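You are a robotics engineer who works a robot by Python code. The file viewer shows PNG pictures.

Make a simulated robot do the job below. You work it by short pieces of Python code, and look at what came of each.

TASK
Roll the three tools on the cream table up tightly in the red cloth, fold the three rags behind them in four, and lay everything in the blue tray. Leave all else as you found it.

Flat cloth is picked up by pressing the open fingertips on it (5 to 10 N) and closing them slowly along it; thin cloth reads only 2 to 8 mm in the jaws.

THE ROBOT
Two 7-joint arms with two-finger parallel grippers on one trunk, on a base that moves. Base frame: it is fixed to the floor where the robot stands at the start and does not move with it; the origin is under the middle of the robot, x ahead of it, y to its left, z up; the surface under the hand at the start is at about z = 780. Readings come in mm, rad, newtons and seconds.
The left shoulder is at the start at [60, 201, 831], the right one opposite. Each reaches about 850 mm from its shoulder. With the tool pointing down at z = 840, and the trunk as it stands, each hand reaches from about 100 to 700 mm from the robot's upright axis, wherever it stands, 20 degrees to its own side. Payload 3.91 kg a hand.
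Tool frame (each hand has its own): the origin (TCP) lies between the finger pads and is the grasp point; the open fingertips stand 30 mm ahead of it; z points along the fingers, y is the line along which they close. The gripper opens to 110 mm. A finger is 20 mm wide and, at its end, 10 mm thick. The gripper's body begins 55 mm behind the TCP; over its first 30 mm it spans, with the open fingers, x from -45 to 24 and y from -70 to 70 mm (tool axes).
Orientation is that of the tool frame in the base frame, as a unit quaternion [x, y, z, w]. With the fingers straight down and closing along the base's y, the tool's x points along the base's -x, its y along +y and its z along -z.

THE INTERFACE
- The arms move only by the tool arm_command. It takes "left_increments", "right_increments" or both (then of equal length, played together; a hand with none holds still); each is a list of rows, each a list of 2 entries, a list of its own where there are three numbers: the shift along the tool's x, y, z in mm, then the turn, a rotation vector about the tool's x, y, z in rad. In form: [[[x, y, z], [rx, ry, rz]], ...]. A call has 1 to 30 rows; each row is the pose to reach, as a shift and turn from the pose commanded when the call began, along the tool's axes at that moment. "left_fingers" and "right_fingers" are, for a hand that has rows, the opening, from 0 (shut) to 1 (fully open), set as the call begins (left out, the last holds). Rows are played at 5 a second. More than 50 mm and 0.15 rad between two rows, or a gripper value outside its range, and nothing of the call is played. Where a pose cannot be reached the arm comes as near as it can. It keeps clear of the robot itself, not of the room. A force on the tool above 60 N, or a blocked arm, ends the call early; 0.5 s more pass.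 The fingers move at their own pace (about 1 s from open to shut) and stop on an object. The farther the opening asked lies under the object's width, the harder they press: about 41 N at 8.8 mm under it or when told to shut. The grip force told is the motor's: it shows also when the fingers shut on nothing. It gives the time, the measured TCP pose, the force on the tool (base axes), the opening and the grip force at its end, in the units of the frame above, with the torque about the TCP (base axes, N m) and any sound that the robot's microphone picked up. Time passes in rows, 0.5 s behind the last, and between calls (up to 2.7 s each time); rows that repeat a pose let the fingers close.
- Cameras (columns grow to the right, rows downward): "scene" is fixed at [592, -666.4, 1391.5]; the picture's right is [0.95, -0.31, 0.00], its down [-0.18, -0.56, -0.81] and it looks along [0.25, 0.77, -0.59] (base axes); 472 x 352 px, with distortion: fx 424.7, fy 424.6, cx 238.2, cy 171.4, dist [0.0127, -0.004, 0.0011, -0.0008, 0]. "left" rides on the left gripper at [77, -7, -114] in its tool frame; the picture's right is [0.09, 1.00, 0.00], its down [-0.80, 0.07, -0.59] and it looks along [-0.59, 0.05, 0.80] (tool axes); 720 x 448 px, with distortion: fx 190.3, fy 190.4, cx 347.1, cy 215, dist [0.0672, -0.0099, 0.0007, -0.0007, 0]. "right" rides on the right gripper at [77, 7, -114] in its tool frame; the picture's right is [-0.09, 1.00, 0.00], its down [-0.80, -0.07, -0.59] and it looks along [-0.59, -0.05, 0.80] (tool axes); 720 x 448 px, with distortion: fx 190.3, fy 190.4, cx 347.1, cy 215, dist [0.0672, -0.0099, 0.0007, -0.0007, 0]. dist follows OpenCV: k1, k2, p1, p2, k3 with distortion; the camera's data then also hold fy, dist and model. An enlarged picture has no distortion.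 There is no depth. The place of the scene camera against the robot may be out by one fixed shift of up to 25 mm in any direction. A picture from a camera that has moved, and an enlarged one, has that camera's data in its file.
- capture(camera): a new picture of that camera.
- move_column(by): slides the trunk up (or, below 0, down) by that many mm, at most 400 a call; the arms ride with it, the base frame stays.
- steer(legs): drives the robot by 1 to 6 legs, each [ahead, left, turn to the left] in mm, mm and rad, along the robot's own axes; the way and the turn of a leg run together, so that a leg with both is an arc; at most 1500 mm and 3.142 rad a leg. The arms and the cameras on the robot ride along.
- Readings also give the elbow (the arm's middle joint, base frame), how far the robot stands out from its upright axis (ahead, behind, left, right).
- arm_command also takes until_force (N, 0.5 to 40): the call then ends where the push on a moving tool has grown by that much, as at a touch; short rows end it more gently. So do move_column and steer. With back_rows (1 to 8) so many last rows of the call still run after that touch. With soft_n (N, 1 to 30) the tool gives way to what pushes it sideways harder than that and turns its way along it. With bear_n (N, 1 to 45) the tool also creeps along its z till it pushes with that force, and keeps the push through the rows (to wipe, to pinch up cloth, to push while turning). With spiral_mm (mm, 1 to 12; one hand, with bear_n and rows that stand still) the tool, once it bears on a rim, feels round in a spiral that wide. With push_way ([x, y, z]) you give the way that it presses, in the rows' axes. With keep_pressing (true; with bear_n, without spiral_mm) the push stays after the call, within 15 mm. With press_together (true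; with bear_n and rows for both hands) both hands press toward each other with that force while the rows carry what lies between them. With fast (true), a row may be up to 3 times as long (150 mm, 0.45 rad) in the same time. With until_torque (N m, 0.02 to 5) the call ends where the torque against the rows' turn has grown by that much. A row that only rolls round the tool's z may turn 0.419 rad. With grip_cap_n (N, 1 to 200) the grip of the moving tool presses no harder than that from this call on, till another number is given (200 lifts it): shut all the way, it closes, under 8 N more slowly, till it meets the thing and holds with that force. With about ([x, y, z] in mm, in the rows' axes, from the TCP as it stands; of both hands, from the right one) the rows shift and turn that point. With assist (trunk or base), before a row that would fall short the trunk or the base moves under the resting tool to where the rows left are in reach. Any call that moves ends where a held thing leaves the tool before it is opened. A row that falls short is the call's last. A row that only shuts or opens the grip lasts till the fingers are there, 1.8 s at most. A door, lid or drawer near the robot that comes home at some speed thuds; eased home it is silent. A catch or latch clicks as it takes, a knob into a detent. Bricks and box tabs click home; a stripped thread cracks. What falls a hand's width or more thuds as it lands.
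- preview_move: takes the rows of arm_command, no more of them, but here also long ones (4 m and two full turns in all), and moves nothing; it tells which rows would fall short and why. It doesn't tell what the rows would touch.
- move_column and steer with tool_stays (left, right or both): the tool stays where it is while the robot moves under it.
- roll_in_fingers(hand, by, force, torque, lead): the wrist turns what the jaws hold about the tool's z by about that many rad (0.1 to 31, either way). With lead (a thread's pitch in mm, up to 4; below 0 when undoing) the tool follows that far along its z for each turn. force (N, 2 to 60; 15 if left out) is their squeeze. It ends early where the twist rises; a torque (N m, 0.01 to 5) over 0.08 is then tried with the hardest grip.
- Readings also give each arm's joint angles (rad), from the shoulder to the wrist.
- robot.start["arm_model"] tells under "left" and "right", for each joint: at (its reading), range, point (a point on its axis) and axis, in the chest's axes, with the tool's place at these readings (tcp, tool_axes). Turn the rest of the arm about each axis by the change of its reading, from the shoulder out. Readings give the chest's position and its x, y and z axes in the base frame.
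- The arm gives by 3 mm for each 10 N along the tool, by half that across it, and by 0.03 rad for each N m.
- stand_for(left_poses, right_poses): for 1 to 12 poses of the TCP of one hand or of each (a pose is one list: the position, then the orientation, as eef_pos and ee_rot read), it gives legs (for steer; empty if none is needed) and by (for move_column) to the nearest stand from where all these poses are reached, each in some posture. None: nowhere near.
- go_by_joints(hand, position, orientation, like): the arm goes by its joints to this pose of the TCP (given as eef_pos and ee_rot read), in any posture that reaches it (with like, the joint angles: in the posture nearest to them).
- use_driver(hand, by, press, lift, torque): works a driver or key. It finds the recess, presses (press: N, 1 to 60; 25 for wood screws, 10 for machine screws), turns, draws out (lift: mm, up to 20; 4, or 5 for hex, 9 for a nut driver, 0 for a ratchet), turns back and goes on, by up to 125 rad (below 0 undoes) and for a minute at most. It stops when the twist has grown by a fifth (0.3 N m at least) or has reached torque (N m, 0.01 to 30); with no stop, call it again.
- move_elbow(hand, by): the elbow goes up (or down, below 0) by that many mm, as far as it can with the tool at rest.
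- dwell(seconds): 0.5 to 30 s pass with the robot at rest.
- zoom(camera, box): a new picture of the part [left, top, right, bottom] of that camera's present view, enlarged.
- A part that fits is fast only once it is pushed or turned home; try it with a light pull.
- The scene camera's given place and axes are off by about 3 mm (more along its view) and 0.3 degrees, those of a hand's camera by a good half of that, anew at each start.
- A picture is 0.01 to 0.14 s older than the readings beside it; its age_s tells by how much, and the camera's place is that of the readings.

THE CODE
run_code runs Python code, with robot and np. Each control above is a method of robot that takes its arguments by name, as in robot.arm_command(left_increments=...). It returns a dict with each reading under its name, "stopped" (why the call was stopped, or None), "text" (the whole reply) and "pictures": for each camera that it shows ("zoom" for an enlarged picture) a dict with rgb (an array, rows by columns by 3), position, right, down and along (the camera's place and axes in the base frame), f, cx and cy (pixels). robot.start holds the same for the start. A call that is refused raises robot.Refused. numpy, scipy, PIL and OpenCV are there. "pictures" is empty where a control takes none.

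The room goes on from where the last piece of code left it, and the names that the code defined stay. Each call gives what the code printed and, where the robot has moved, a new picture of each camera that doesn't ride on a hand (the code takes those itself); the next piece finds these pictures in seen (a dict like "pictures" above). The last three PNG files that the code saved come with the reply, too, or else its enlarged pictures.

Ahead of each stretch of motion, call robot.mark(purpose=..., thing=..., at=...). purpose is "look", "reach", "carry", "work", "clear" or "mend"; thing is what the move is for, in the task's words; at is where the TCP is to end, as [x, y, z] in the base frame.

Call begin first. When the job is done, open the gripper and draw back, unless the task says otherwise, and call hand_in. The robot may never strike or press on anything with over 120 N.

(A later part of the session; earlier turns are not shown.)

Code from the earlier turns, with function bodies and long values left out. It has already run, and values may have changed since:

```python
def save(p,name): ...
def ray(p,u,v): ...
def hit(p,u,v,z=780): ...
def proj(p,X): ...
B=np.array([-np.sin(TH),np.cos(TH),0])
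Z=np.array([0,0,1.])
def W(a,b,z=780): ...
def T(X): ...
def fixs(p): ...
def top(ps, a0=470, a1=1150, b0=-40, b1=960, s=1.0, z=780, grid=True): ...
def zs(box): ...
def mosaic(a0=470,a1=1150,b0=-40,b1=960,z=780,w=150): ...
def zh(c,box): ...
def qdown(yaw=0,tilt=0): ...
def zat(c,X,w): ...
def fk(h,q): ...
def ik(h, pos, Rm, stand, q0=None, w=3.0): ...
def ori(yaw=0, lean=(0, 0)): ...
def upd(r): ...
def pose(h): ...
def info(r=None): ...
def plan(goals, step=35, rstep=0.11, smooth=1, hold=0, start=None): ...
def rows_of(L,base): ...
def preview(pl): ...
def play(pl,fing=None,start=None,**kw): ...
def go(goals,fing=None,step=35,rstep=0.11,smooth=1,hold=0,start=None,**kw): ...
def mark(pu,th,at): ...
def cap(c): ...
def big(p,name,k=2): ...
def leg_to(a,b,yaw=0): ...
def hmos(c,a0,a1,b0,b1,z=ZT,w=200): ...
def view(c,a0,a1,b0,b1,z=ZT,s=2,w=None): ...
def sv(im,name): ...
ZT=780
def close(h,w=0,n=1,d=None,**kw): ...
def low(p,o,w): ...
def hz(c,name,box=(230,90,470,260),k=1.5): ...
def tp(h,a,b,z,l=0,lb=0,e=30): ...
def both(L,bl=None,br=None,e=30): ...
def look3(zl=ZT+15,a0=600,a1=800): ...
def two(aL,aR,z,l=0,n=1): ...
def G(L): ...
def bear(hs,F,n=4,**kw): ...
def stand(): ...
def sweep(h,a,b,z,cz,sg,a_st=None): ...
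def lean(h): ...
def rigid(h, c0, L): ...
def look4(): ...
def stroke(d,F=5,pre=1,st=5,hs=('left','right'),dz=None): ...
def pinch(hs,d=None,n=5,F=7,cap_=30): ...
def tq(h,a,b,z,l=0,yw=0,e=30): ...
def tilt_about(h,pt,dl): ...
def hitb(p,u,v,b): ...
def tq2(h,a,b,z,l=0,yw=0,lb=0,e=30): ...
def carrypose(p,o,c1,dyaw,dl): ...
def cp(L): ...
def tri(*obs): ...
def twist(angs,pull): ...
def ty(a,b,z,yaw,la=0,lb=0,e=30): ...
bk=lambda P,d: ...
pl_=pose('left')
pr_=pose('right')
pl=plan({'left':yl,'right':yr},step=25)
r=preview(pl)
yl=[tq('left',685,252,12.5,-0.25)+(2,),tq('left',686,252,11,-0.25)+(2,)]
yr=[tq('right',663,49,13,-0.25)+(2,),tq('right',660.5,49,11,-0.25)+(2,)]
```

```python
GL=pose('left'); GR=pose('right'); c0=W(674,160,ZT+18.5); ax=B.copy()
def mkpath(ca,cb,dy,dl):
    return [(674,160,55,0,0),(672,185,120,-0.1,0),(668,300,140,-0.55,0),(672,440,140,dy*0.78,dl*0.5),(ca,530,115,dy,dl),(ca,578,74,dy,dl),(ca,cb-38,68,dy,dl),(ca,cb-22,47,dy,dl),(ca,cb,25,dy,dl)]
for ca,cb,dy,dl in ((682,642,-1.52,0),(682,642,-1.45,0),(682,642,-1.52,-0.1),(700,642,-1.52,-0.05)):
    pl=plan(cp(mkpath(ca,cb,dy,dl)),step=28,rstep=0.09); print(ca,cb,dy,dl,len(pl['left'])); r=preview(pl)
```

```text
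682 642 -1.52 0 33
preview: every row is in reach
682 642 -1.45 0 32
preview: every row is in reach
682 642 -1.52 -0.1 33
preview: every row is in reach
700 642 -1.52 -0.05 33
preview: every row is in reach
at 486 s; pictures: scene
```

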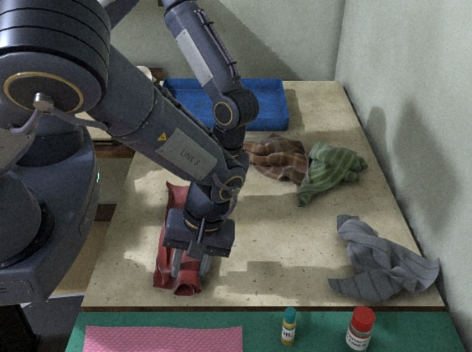

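```python
PATH=mkpath(684,642,-1.52,0)
g=cp(PATH[:2]); mark('carry','rolled cloth with the tools',cp(PATH)['left'][-1][0])
go(g,step=18); info()
sv(np.vstack([zh('left',(200,50,500,237))['rgb'],zh('right',(200,60,500,247))['rgb']]),'v.png')
big(zs([110,130,310,280]),'s.png',2.2)
```

```text
["left joints allow a turn about the tool's z of: [2.269, -5.061]", "right joints allow a turn about the tool's z of: [5.411, -2.793]", 'stops so far: 1']
t=488.9 stop=None
 left: [700.1 275.4 921.5] z[-0.25  0.03 -0.97] x[ 0.11  0.99 -0.  ] F[ 1.2  1.1 -1.8] w=37.4 g=19.8 q=[-0.3   0.83  0.23  1.54 -0.42  1.24 -1.03]
 right: [654.   75.  921.4] z[-0.25  0.02 -0.97] x[-0.09 -1.    0.  ] F[-1.2 -2.2 -1.8] w=35.7 g=20.4 q=[ 0.17  0.48  0.38  1.97 -0.47  1.09 -0.82]
at 489 s; pictures: scene, v.png, s.png
```

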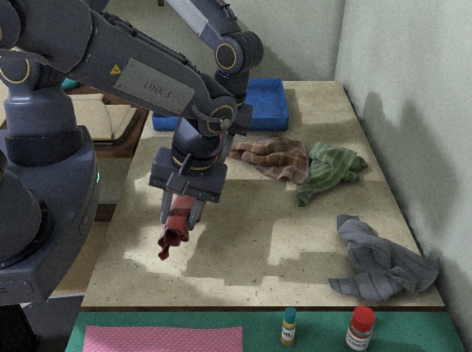

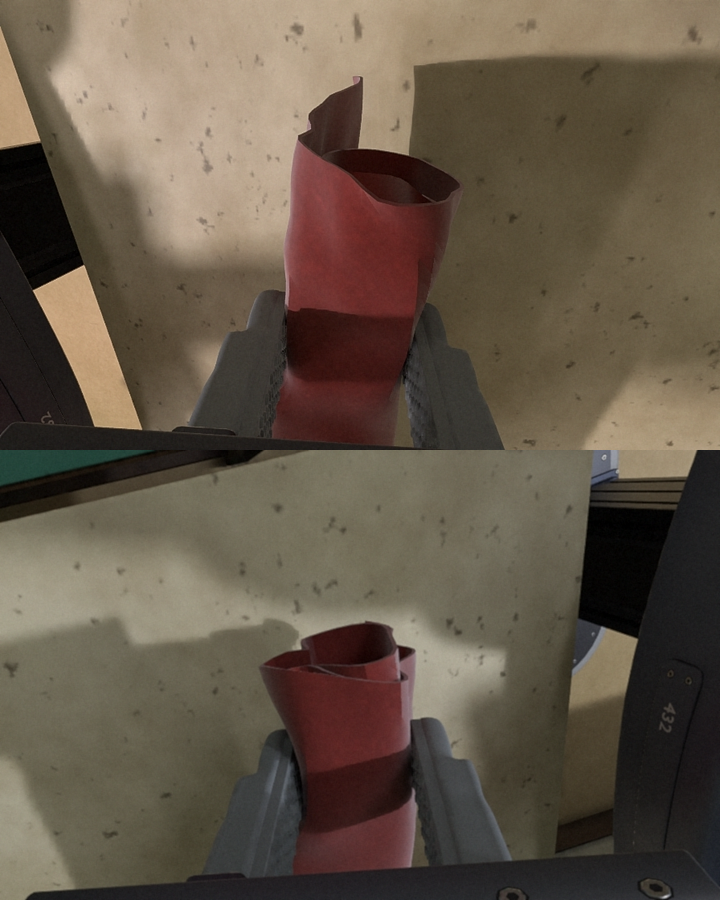

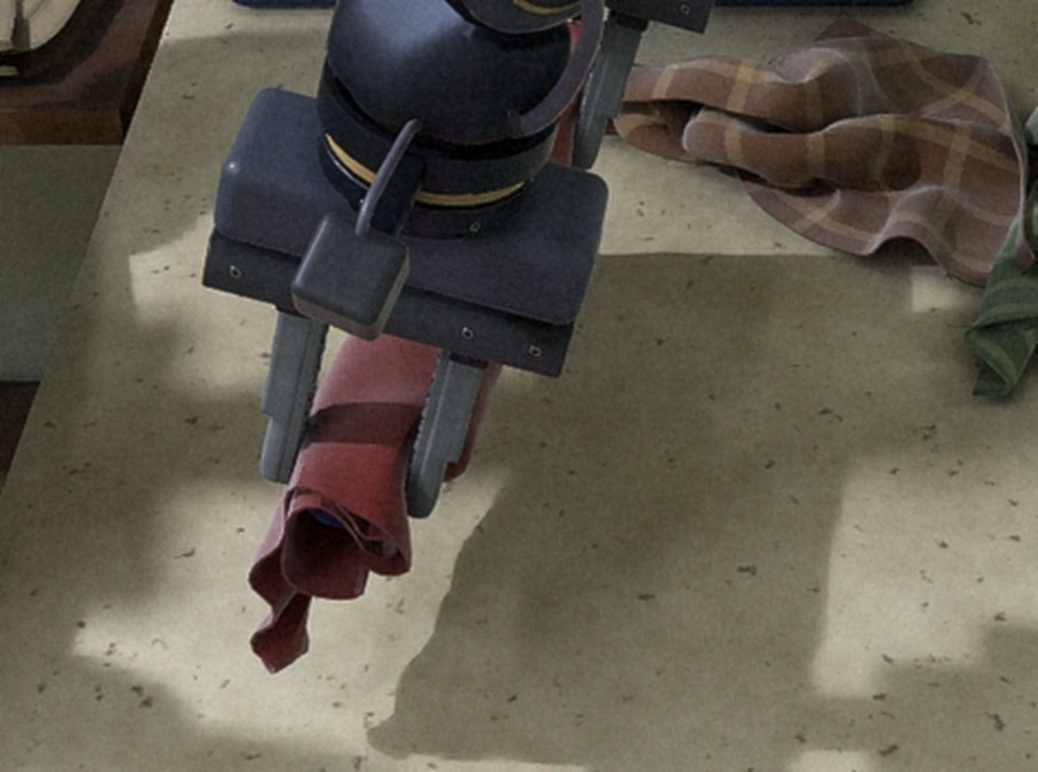

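```python
pl=plan(cp(PATH[2:7]),step=26,rstep=0.085); print(len(pl['left'])); r=preview(pl)
if 'every row' in r['text']:
    r=play(pl); info(); print(np.round(T(np.array(r['left_elbow']))),np.round(T(np.array(r['right_elbow']))))
    sv(np.vstack([zh('left',(200,50,500,237))['rgb'],zh('right',(200,60,500,247))['rgb']]),'v.png')
    big(zs([135,55,305,175]),'s.png',2.2)
```

```text
26
preview: every row is in reach
["left joints allow a turn about the tool's z of: [0.175, -4.887]", "right joints allow a turn about the tool's z of: [2.094, -4.538]", 'stops so far: 1']
t=494.9 stop=None
 left: [778.6 589.1 869.5] z[-0.01  0.25 -0.97] x[1.   0.04 0.  ] F[ 4.  -0.3  0.9] w=37.0 g=19.9 q=[ 0.3   0.79  0.29  1.44 -0.96  1.07 -2.78]
 right: [574.1 607.7 870.8] z[-0.02  0.25 -0.97] x[-1.   -0.06  0.  ] F[-5.3 -4.5 -4.5] w=35.5 g=20.4 q=[-1.01  1.41  0.09  0.88 -0.19  0.94  1.21]
[ 520.  582. 1239.] [ 503.  274. 1189.]
at 495 s; pictures: scene, v.png, s.png
```

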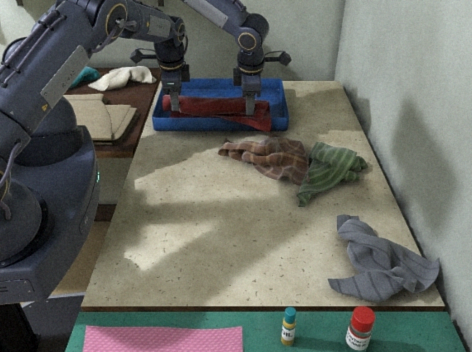

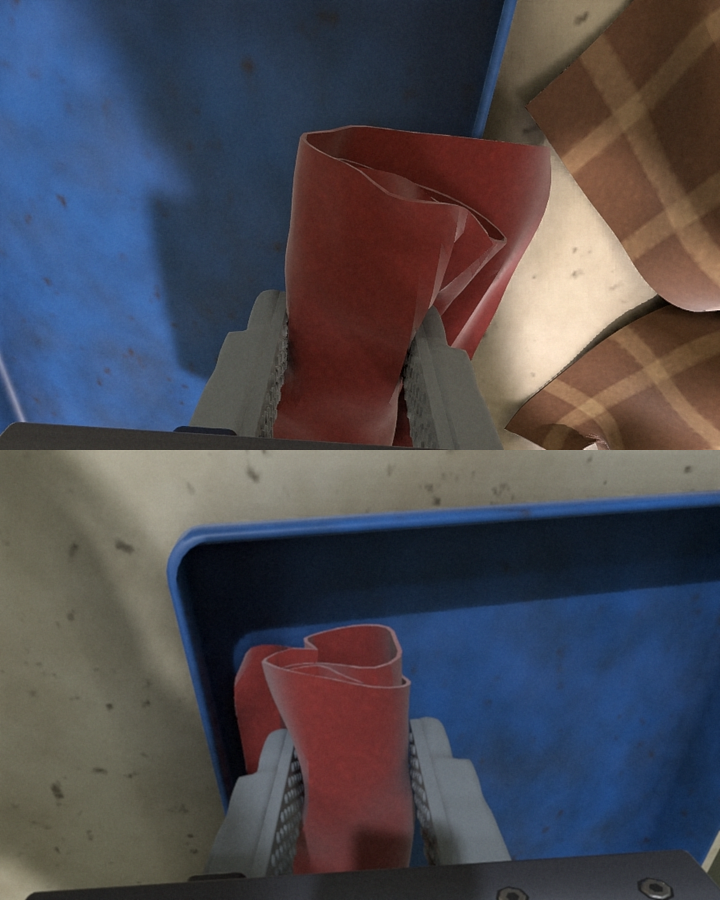

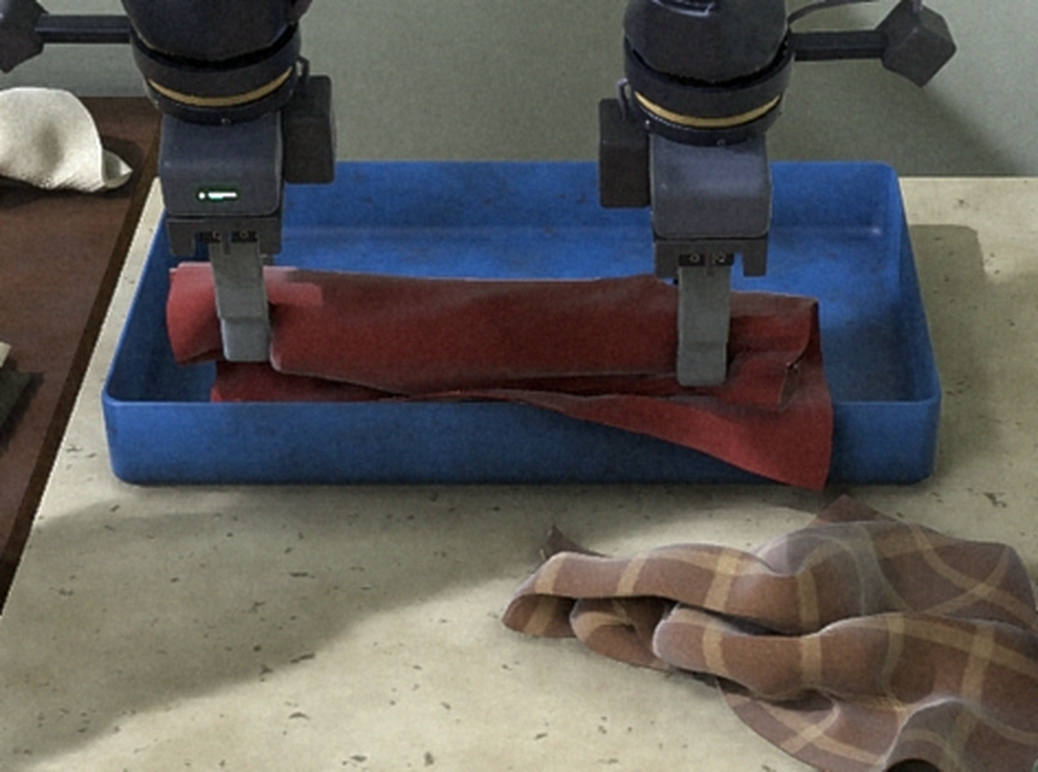

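```python
sv(np.hstack([view('right',495,600,550,680,z=ZT+46,s=5),view('left',790,905,550,680,z=ZT+46,s=5)]),'v.png')
```

```text
at 495 s; pictures: v.png
```

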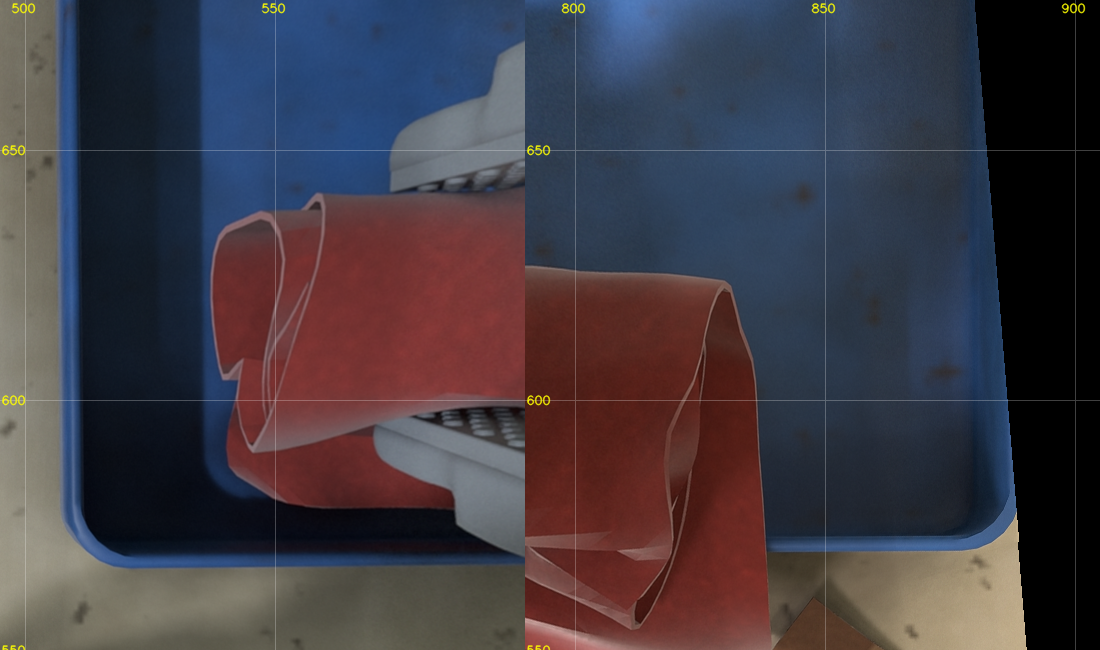

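```python
pl=plan(cp([(684,616,54,-1.52,0),(684,626,38,-1.52,0),(684,631,28,-1.52,0)]),step=8); r=preview(pl)
if 'every row' in r['text']:
    play(pl)
    go(cp([(684,632,22,-1.52,0)]),step=2,smooth=0,until_force=4); info()
    sv(np.vstack([zh('left',(200,50,500,237))['rgb'],zh('right',(200,60,500,247))['rgb']]),'v.png')
    big(zs([135,55,305,175]),'s.png',2.2)
```

```text
preview: every row is in reach
["left joints allow a turn about the tool's z of: [0.175, -4.538]", "right joints allow a turn about the tool's z of: [1.92, -4.363]", 'stops so far: 1']
STOPPED stopped in row 3 (left hand): the force on the tool changed by as much as was asked; the commanded pose now lies on the row's line, as far along as the tool got
["left joints allow a turn about the tool's z of: [0.175, -4.538]", "right joints allow a turn about the tool's z of: [1.92, -4.363]", 'stops so far: 1', "stopped in row 3 (left hand): the force on the tool changed by as much as was asked; the commanded pose now lies on the row's line, as far along as the tool got"]
t=498.8 stop=stopped in row 3 (left hand): the force on the tool changed by as much as was asked; the commanded pose now lies on the row's line, as far along as the tool got
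 left: [778.3 615.7 831.2] z[-0.01  0.25 -0.97] x[1.   0.05 0.  ] F[ 2.7 -1.  -0.9] w=37.0 g=19.6 q=[ 0.35  0.86  0.25  1.42 -0.99  1.   -2.79]
 right: [573.4 632.8 828.5] z[-0.01  0.25 -0.97] x[-1.   -0.05  0.  ] F[-3.   0.8 -0.7] w=35.5 g=19.9 q=[-1.03  1.57  0.09  0.69 -0.19  0.97  1.21]
at 499 s; pictures: scene, v.png, s.png
```

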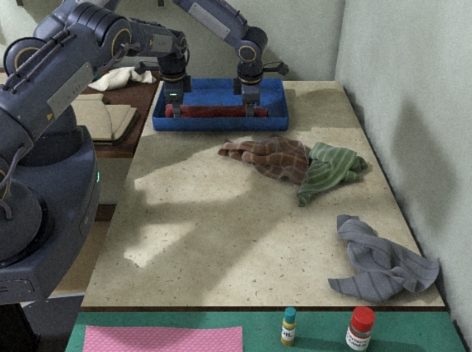

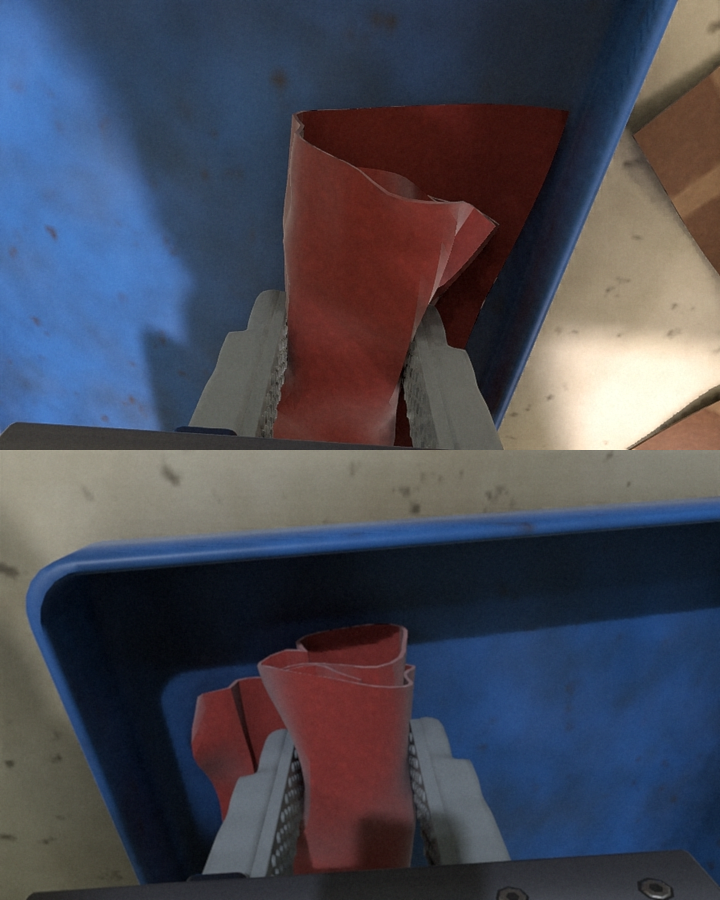

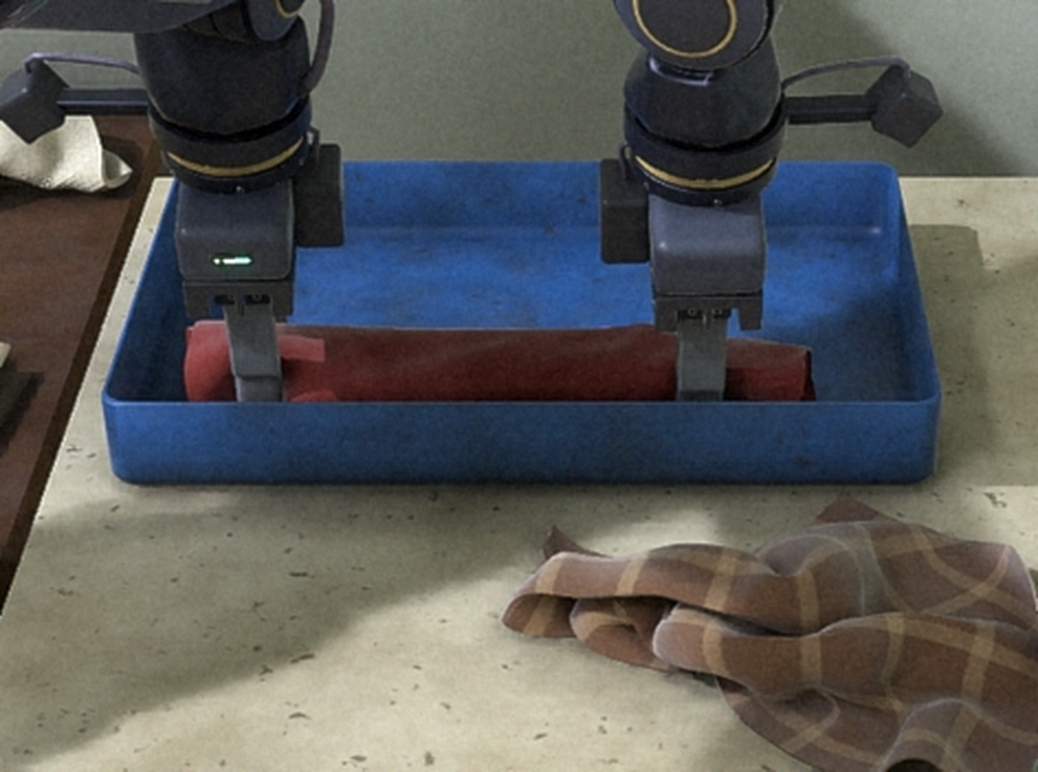

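```python
pl_=pose('left'); pr_=pose('right')
mark('clear','rolled cloth with the tools',pl_[0]+60*Z)
go({'left':[(pl_[0]+2*B-2*Z,pl_[1],3)],'right':[(pr_[0]-1*Z,pr_[1],3)]},smooth=0,hold=1,fing={'left':48,'right':48}); info()
sv(np.vstack([zh('left',(200,50,500,237))['rgb'],zh('right',(200,60,500,247))['rgb']]),'v.png')
```

```text
["left joints allow a turn about the tool's z of: [0.175, -4.538]", "right joints allow a turn about the tool's z of: [1.92, -4.363]", 'stops so far: 1']
t=500.9 stop=None
 left: [775.7 618.2 828.8] z[-0.02  0.26 -0.97] x[ 1.    0.05 -0.  ] F[-0.2  0.2  0.5] w=47.9 g=0.5 q=[ 0.35  0.87  0.25  1.42 -0.99  1.   -2.79]
 right: [575.4 629.7 828.1] z[-0.01  0.25 -0.97] x[-1.   -0.05 -0.01] F[-0.   0.1 -0.1] w=48.3 g=0.0 q=[-1.03  1.56  0.08  0.71 -0.19  0.95  1.21]
at 501 s; pictures: scene, v.png
```

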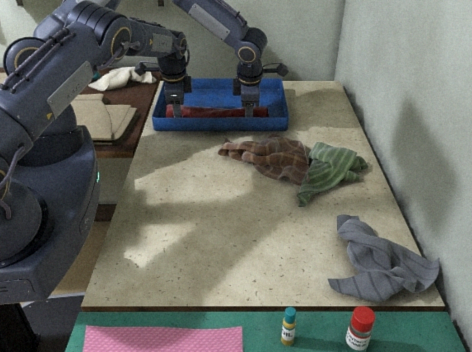

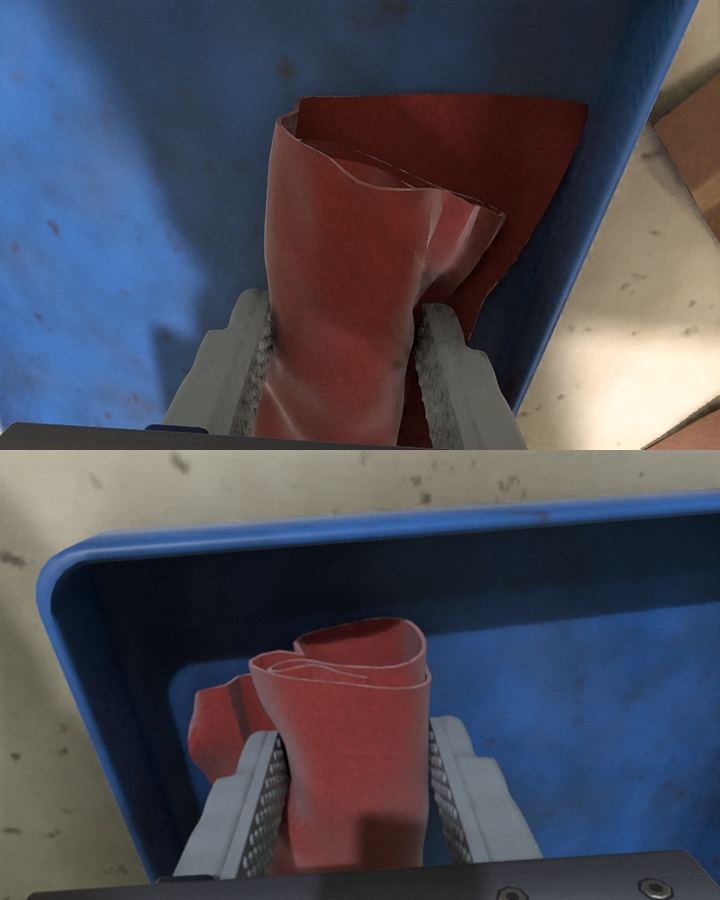

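```python
pl_=pose('left'); pr_=pose('right')
yl=[(pl_[0]+4*B,pl_[1],2),bk((pl_[0]+4*B,pl_[1]),22),(pl_[0]+52*Z+2*B,pl_[1])]
yr=[(pr_[0]+3*B,pr_[1],2),bk((pr_[0]+3*B,pr_[1]),22),(pr_[0]+52*Z+0*B,pr_[1])]
go({'left':yl,'right':yr},step=12,fing={'left':55,'right':55}); info()
sv(np.vstack([zh('left',(200,50,500,237))['rgb'],zh('right',(200,60,500,247))['rgb']]),'v.png')
sv(np.hstack([view('right',500,690,550,720,z=ZT+20,s=3),view('left',690,890,550,720,z=ZT+20,s=3)]),'full.png')
big(zs([135,55,305,175]),'s.png',2.2)
```

```text
["left joints allow a turn about the tool's z of: [0.175, -4.887]", "right joints allow a turn about the tool's z of: [1.92, -4.363]", 'stops so far: 1']
t=504.2 stop=None
 left: [775.9 620.6 880.5] z[-0.02  0.26 -0.97] x[ 1.    0.05 -0.01] F[-0.3  0.1 -0.3] w=54.8 g=0.1 q=[ 0.34  0.77  0.28  1.4  -0.94  1.09 -2.86]
 right: [575.1 629.9 879.5] z[-0.01  0.24 -0.97] x[-1.   -0.05 -0.01] F[-0.2  0.3 -0.2] w=55.4 g=0.1 q=[-1.04  1.48  0.08  0.7  -0.18  1.04  1.21]
at 504 s; pictures: scene, v.png, full.png, s.png
```

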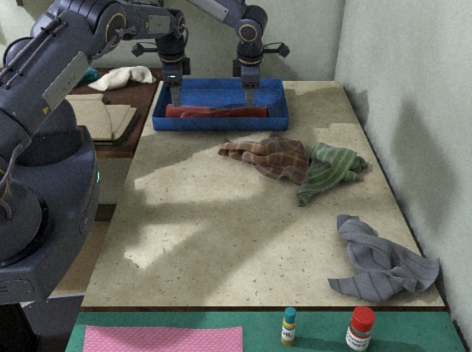

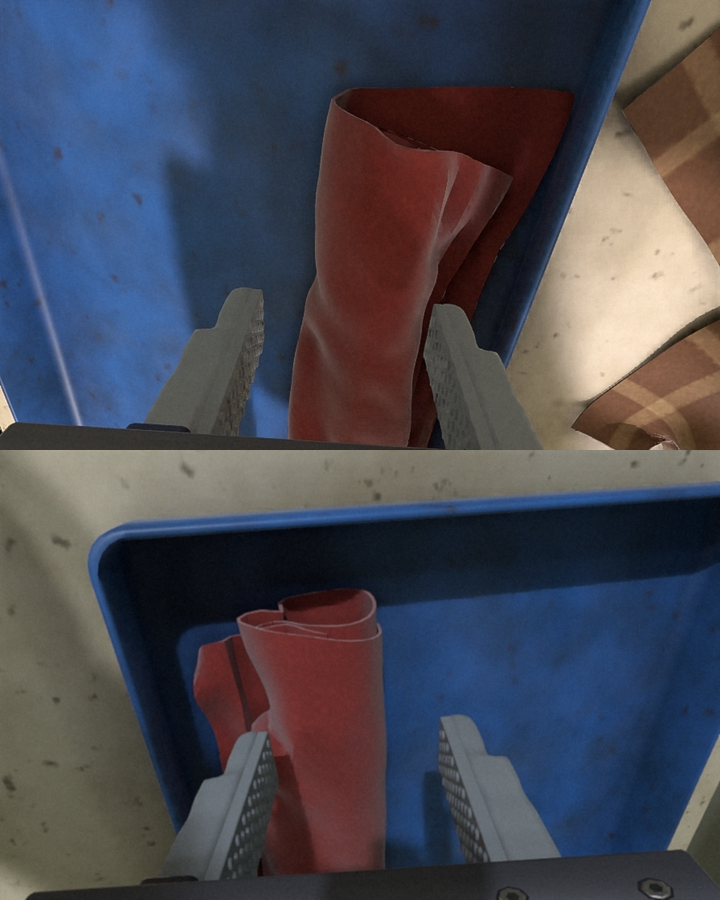

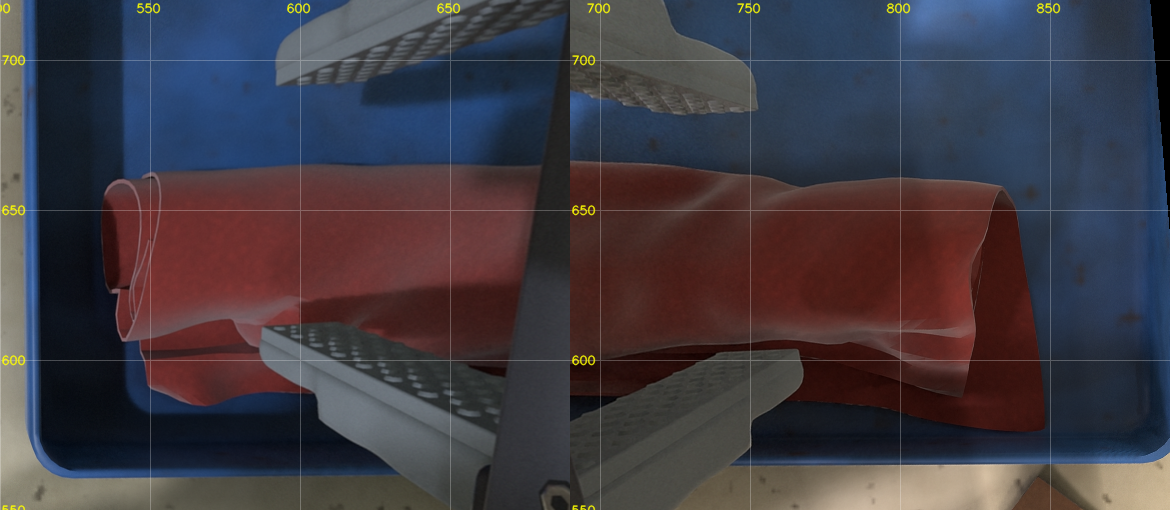

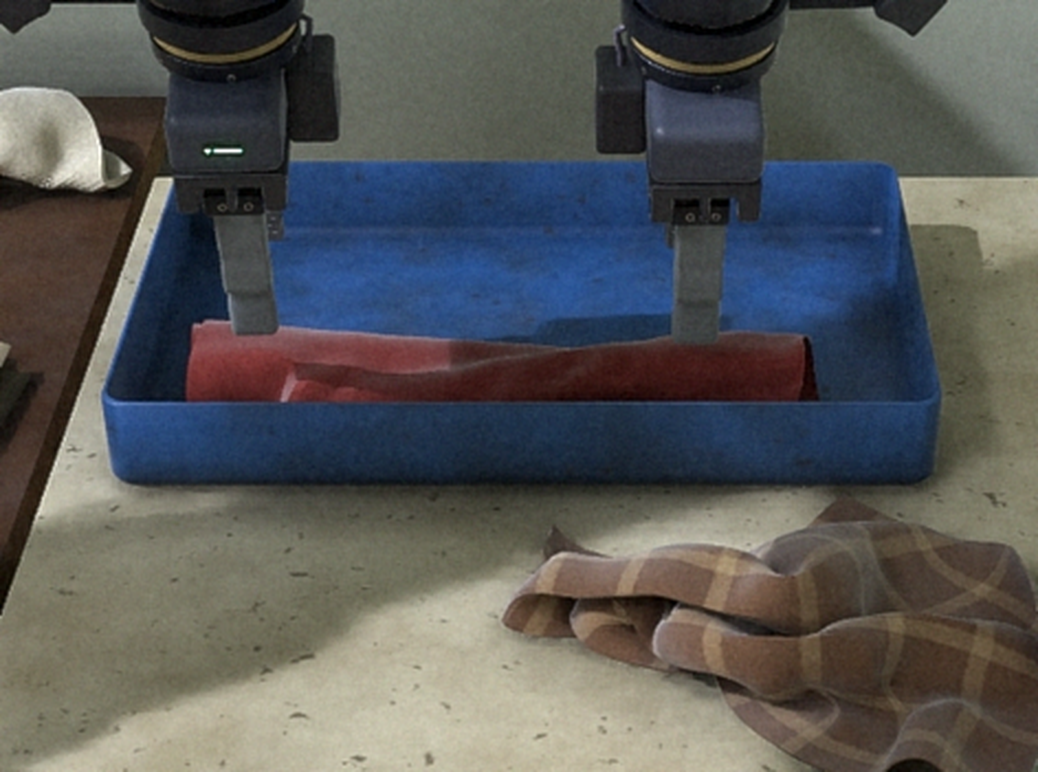

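```python
oL=ori(-np.pi+0.06,(0,0.25)); oR=ori(0.05,(0,0.33))
def tp(a,b,z,o): return (W(a,b,ZT+z)-30*o.apply([0,0,1]),o)
print((oL*pose('left')[1].inv()).magnitude(),(oR*pose('right')[1].inv()).magnitude())
yl=[tp(770,670,68,oL),tp(768,682,45,oL),tp(768,684,10,oL),tp(768,660,10,oL)]
yr=[tp(585,675,68,oR),tp(588,687,45,oR),tp(588,689,10,oR),tp(588,664,10,oR)]
pl=plan({'left':yl,'right':yr},step=14); r=preview(pl); print(len(pl['left']))
```

```text
0.026012931657507926 0.08284262824830849
preview: every row is in reach
13
at 504 s; pictures: scene
```

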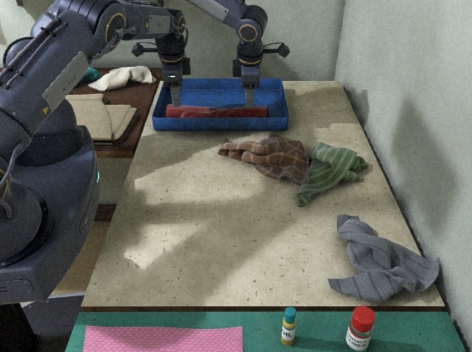

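```python
mark('work','rolled cloth with the tools',yl[-1][0])
play(pl,fing={'left':2,'right':2}); info()
sv(np.vstack([zh('left',(250,50,550,237))['rgb'],zh('right',(150,60,450,247))['rgb']]),'v.png')
sv(np.hstack([view('right',500,690,550,720,z=ZT+20,s=3),view('left',690,890,550,720,z=ZT+20,s=3)]),'full.png')
big(zs([135,55,305,175]),'s.png',2.2)
```

```text
["left joints allow a turn about the tool's z of: [0.175, -5.411]", "right joints allow a turn about the tool's z of: [1.92, -4.363]", 'stops so far: 1']
t=507.3 stop=None
 left: [768.  653.2 819.2] z[ 0.    0.25 -0.97] x[1.   0.06 0.02] F[-0.2  0.3  0.1] w=0.0 g=29.9 q=[ 0.42  0.86  0.23  1.4  -0.98  0.93 -2.86]
 right: [589.2 654.  818.9] z[-0.    0.32 -0.95] x[-1.   -0.05 -0.01] F[-0.4  0.3  0. ] w=0.0 g=17.7 q=[-1.01  1.64  0.09  0.59 -0.17  0.92  1.17]
at 507 s; pictures: scene, v.png, full.png, s.png
```

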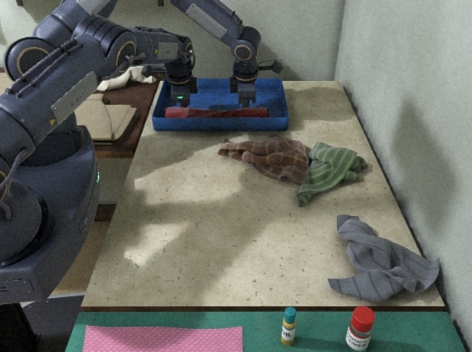

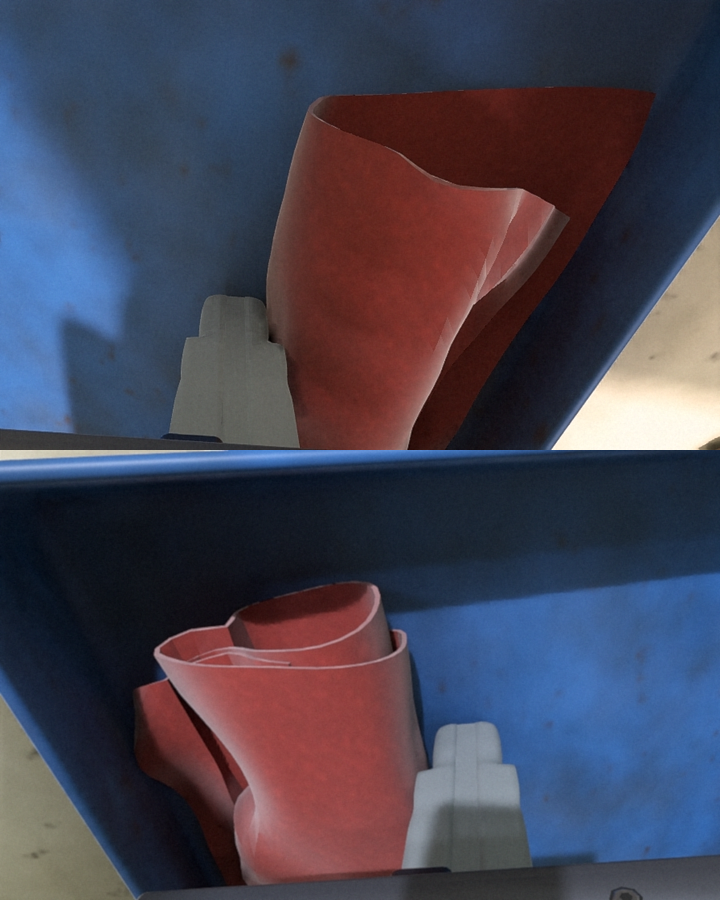

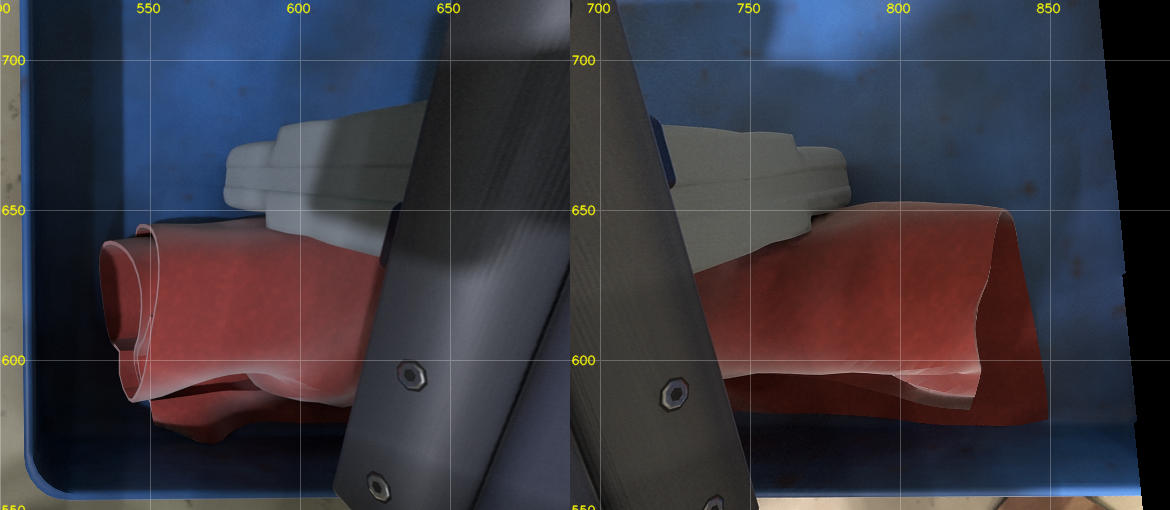

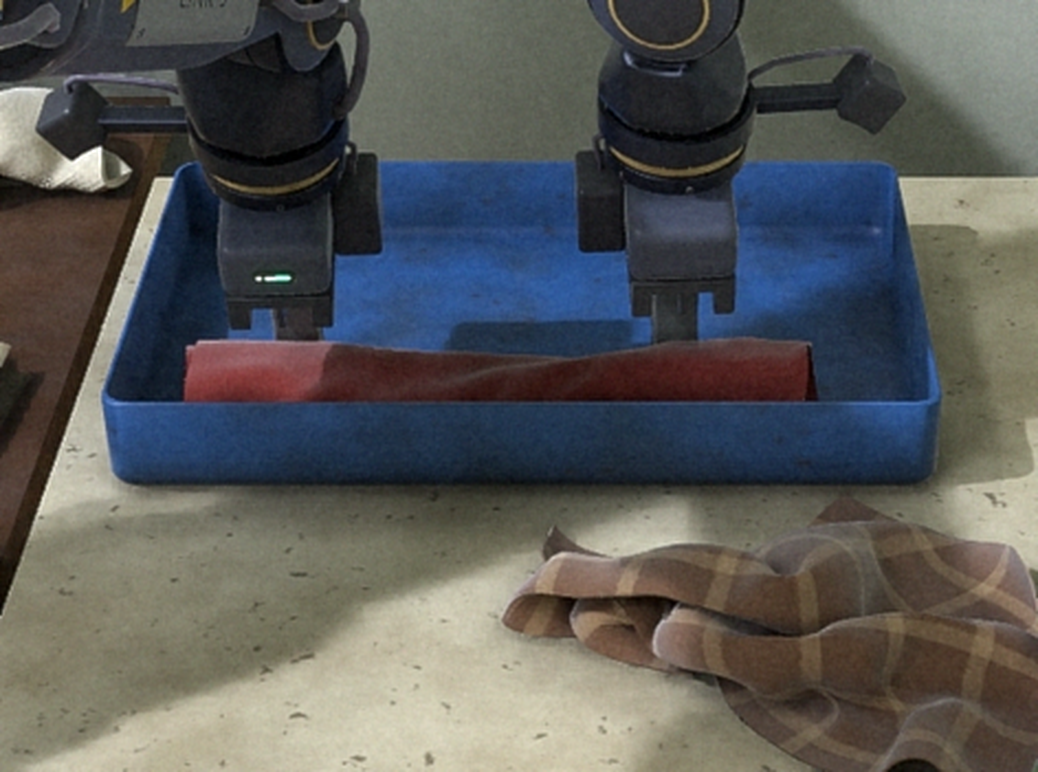

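```python
r=go({'left':[tp(768,642,10,oL)],'right':[tp(588,651,10,oR)]},step=2.5,smooth=0,until_force=2.5); info()
sv(np.vstack([zh('left',(250,50,550,237))['rgb'],zh('right',(150,60,450,247))['rgb']]),'v.png')
sv(np.hstack([view('right',500,690,550,720,z=ZT+20,s=3),view('left',690,890,550,720,z=ZT+20,s=3)]),'full.png')
big(zs([135,55,305,175]),'s.png',2.2)
```

```text
["left joints allow a turn about the tool's z of: [0.175, -5.236]", "right joints allow a turn about the tool's z of: [2.094, -4.363]", 'stops so far: 1']
t=509.4 stop=None
 left: [767.8 634.1 818.9] z[-0.    0.25 -0.97] x[1.   0.06 0.01] F[0.1 1.1 0.4] w=0.0 g=30.1 q=[ 0.38  0.86  0.22  1.44 -0.99  0.94 -2.8 ]
 right: [587.8 641.2 818.1] z[ 0.01  0.33 -0.94] x[-1.   -0.05 -0.02] F[-0.2  0.6  0.6] w=0.0 g=17.5 q=[-1.    1.57  0.08  0.72 -0.18  0.84  1.18]
at 510 s; pictures: scene, v.png, full.png, s.png
```

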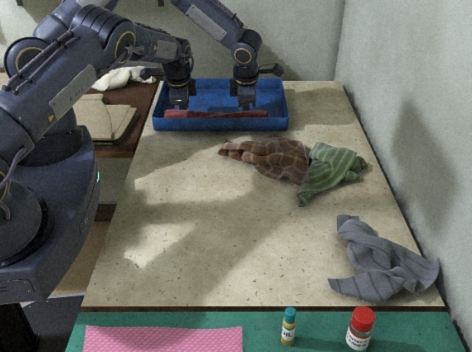

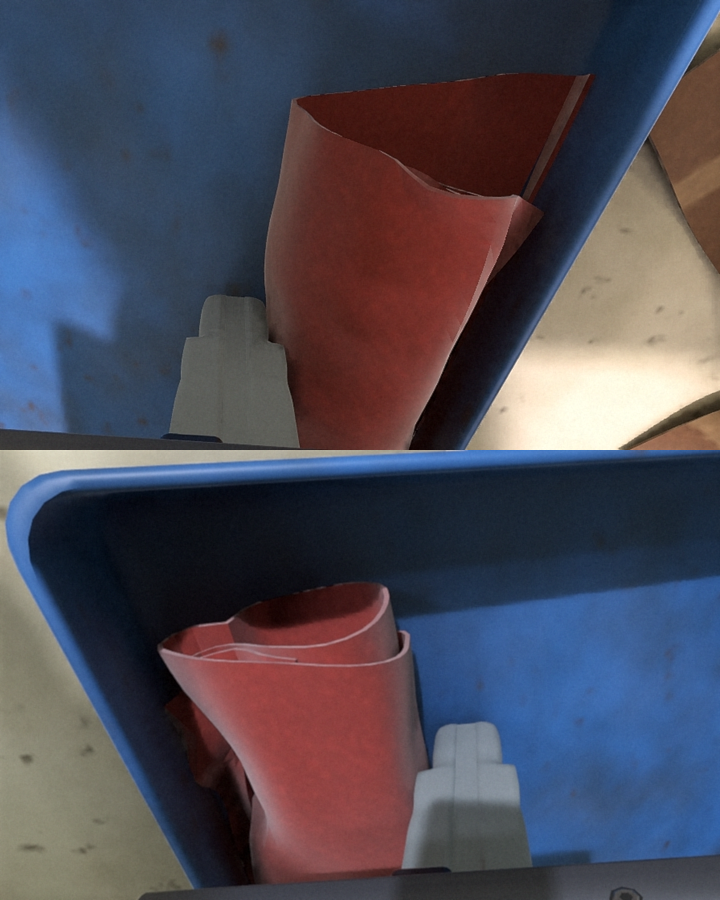

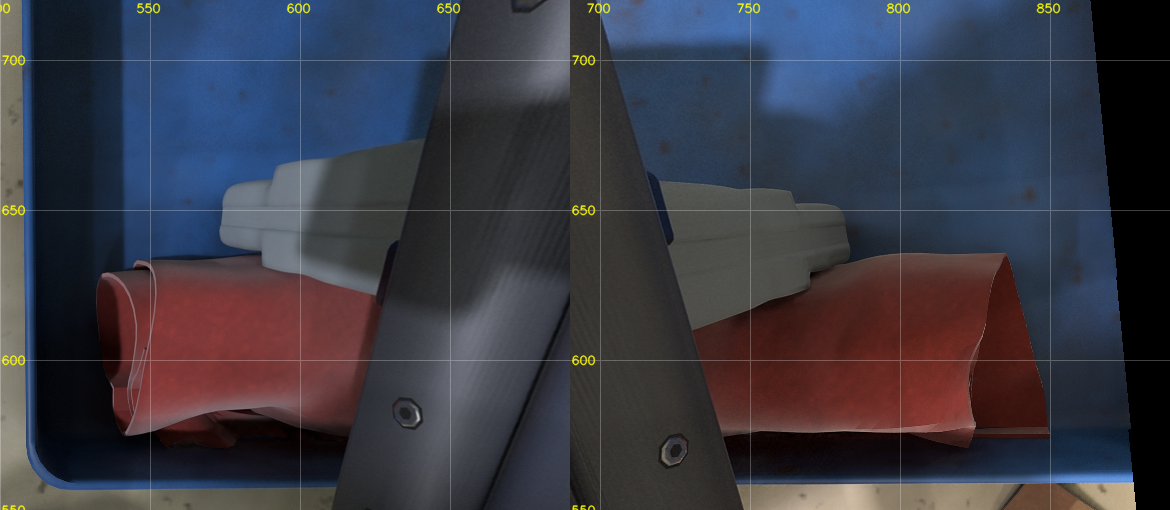

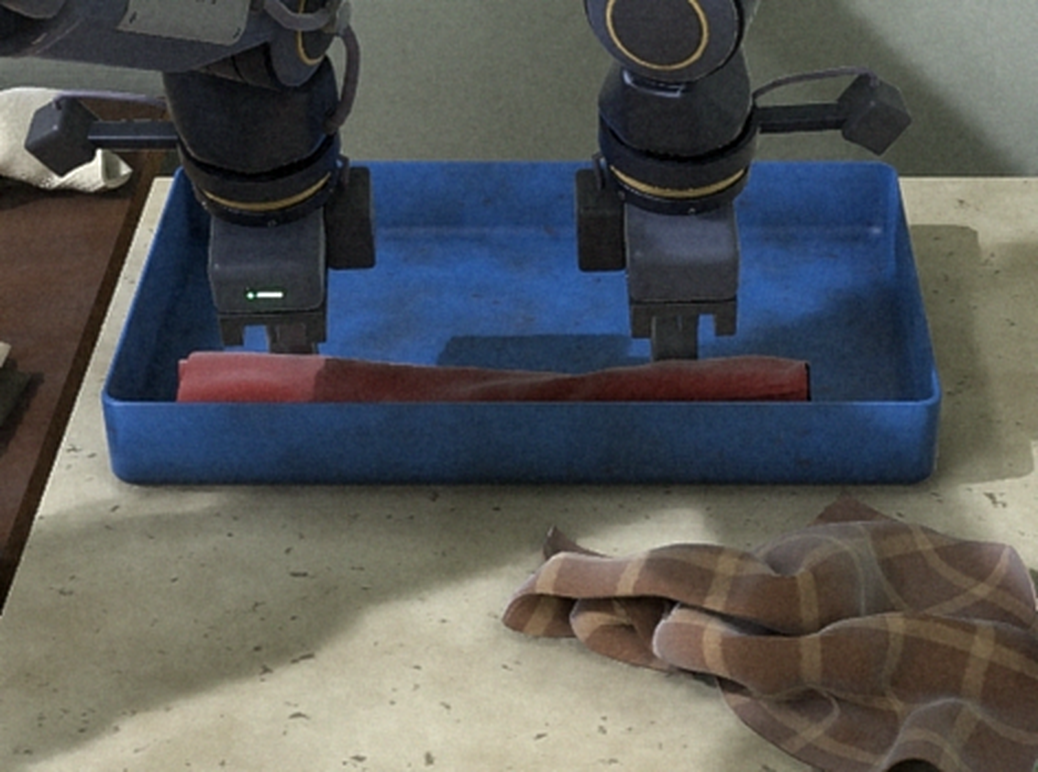

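```python
sv(view('scene',660,1120,200,600,z=ZT+8,s=2.3,w=70),'s.png')
sv(view('scene',870,1170,-30,270,z=ZT+8,s=3,w=70),'v.png')
big(zs([210,125,320,200]),'full.png',2.2)
```

```text
at 510 s; pictures: s.png, v.png, full.png
```

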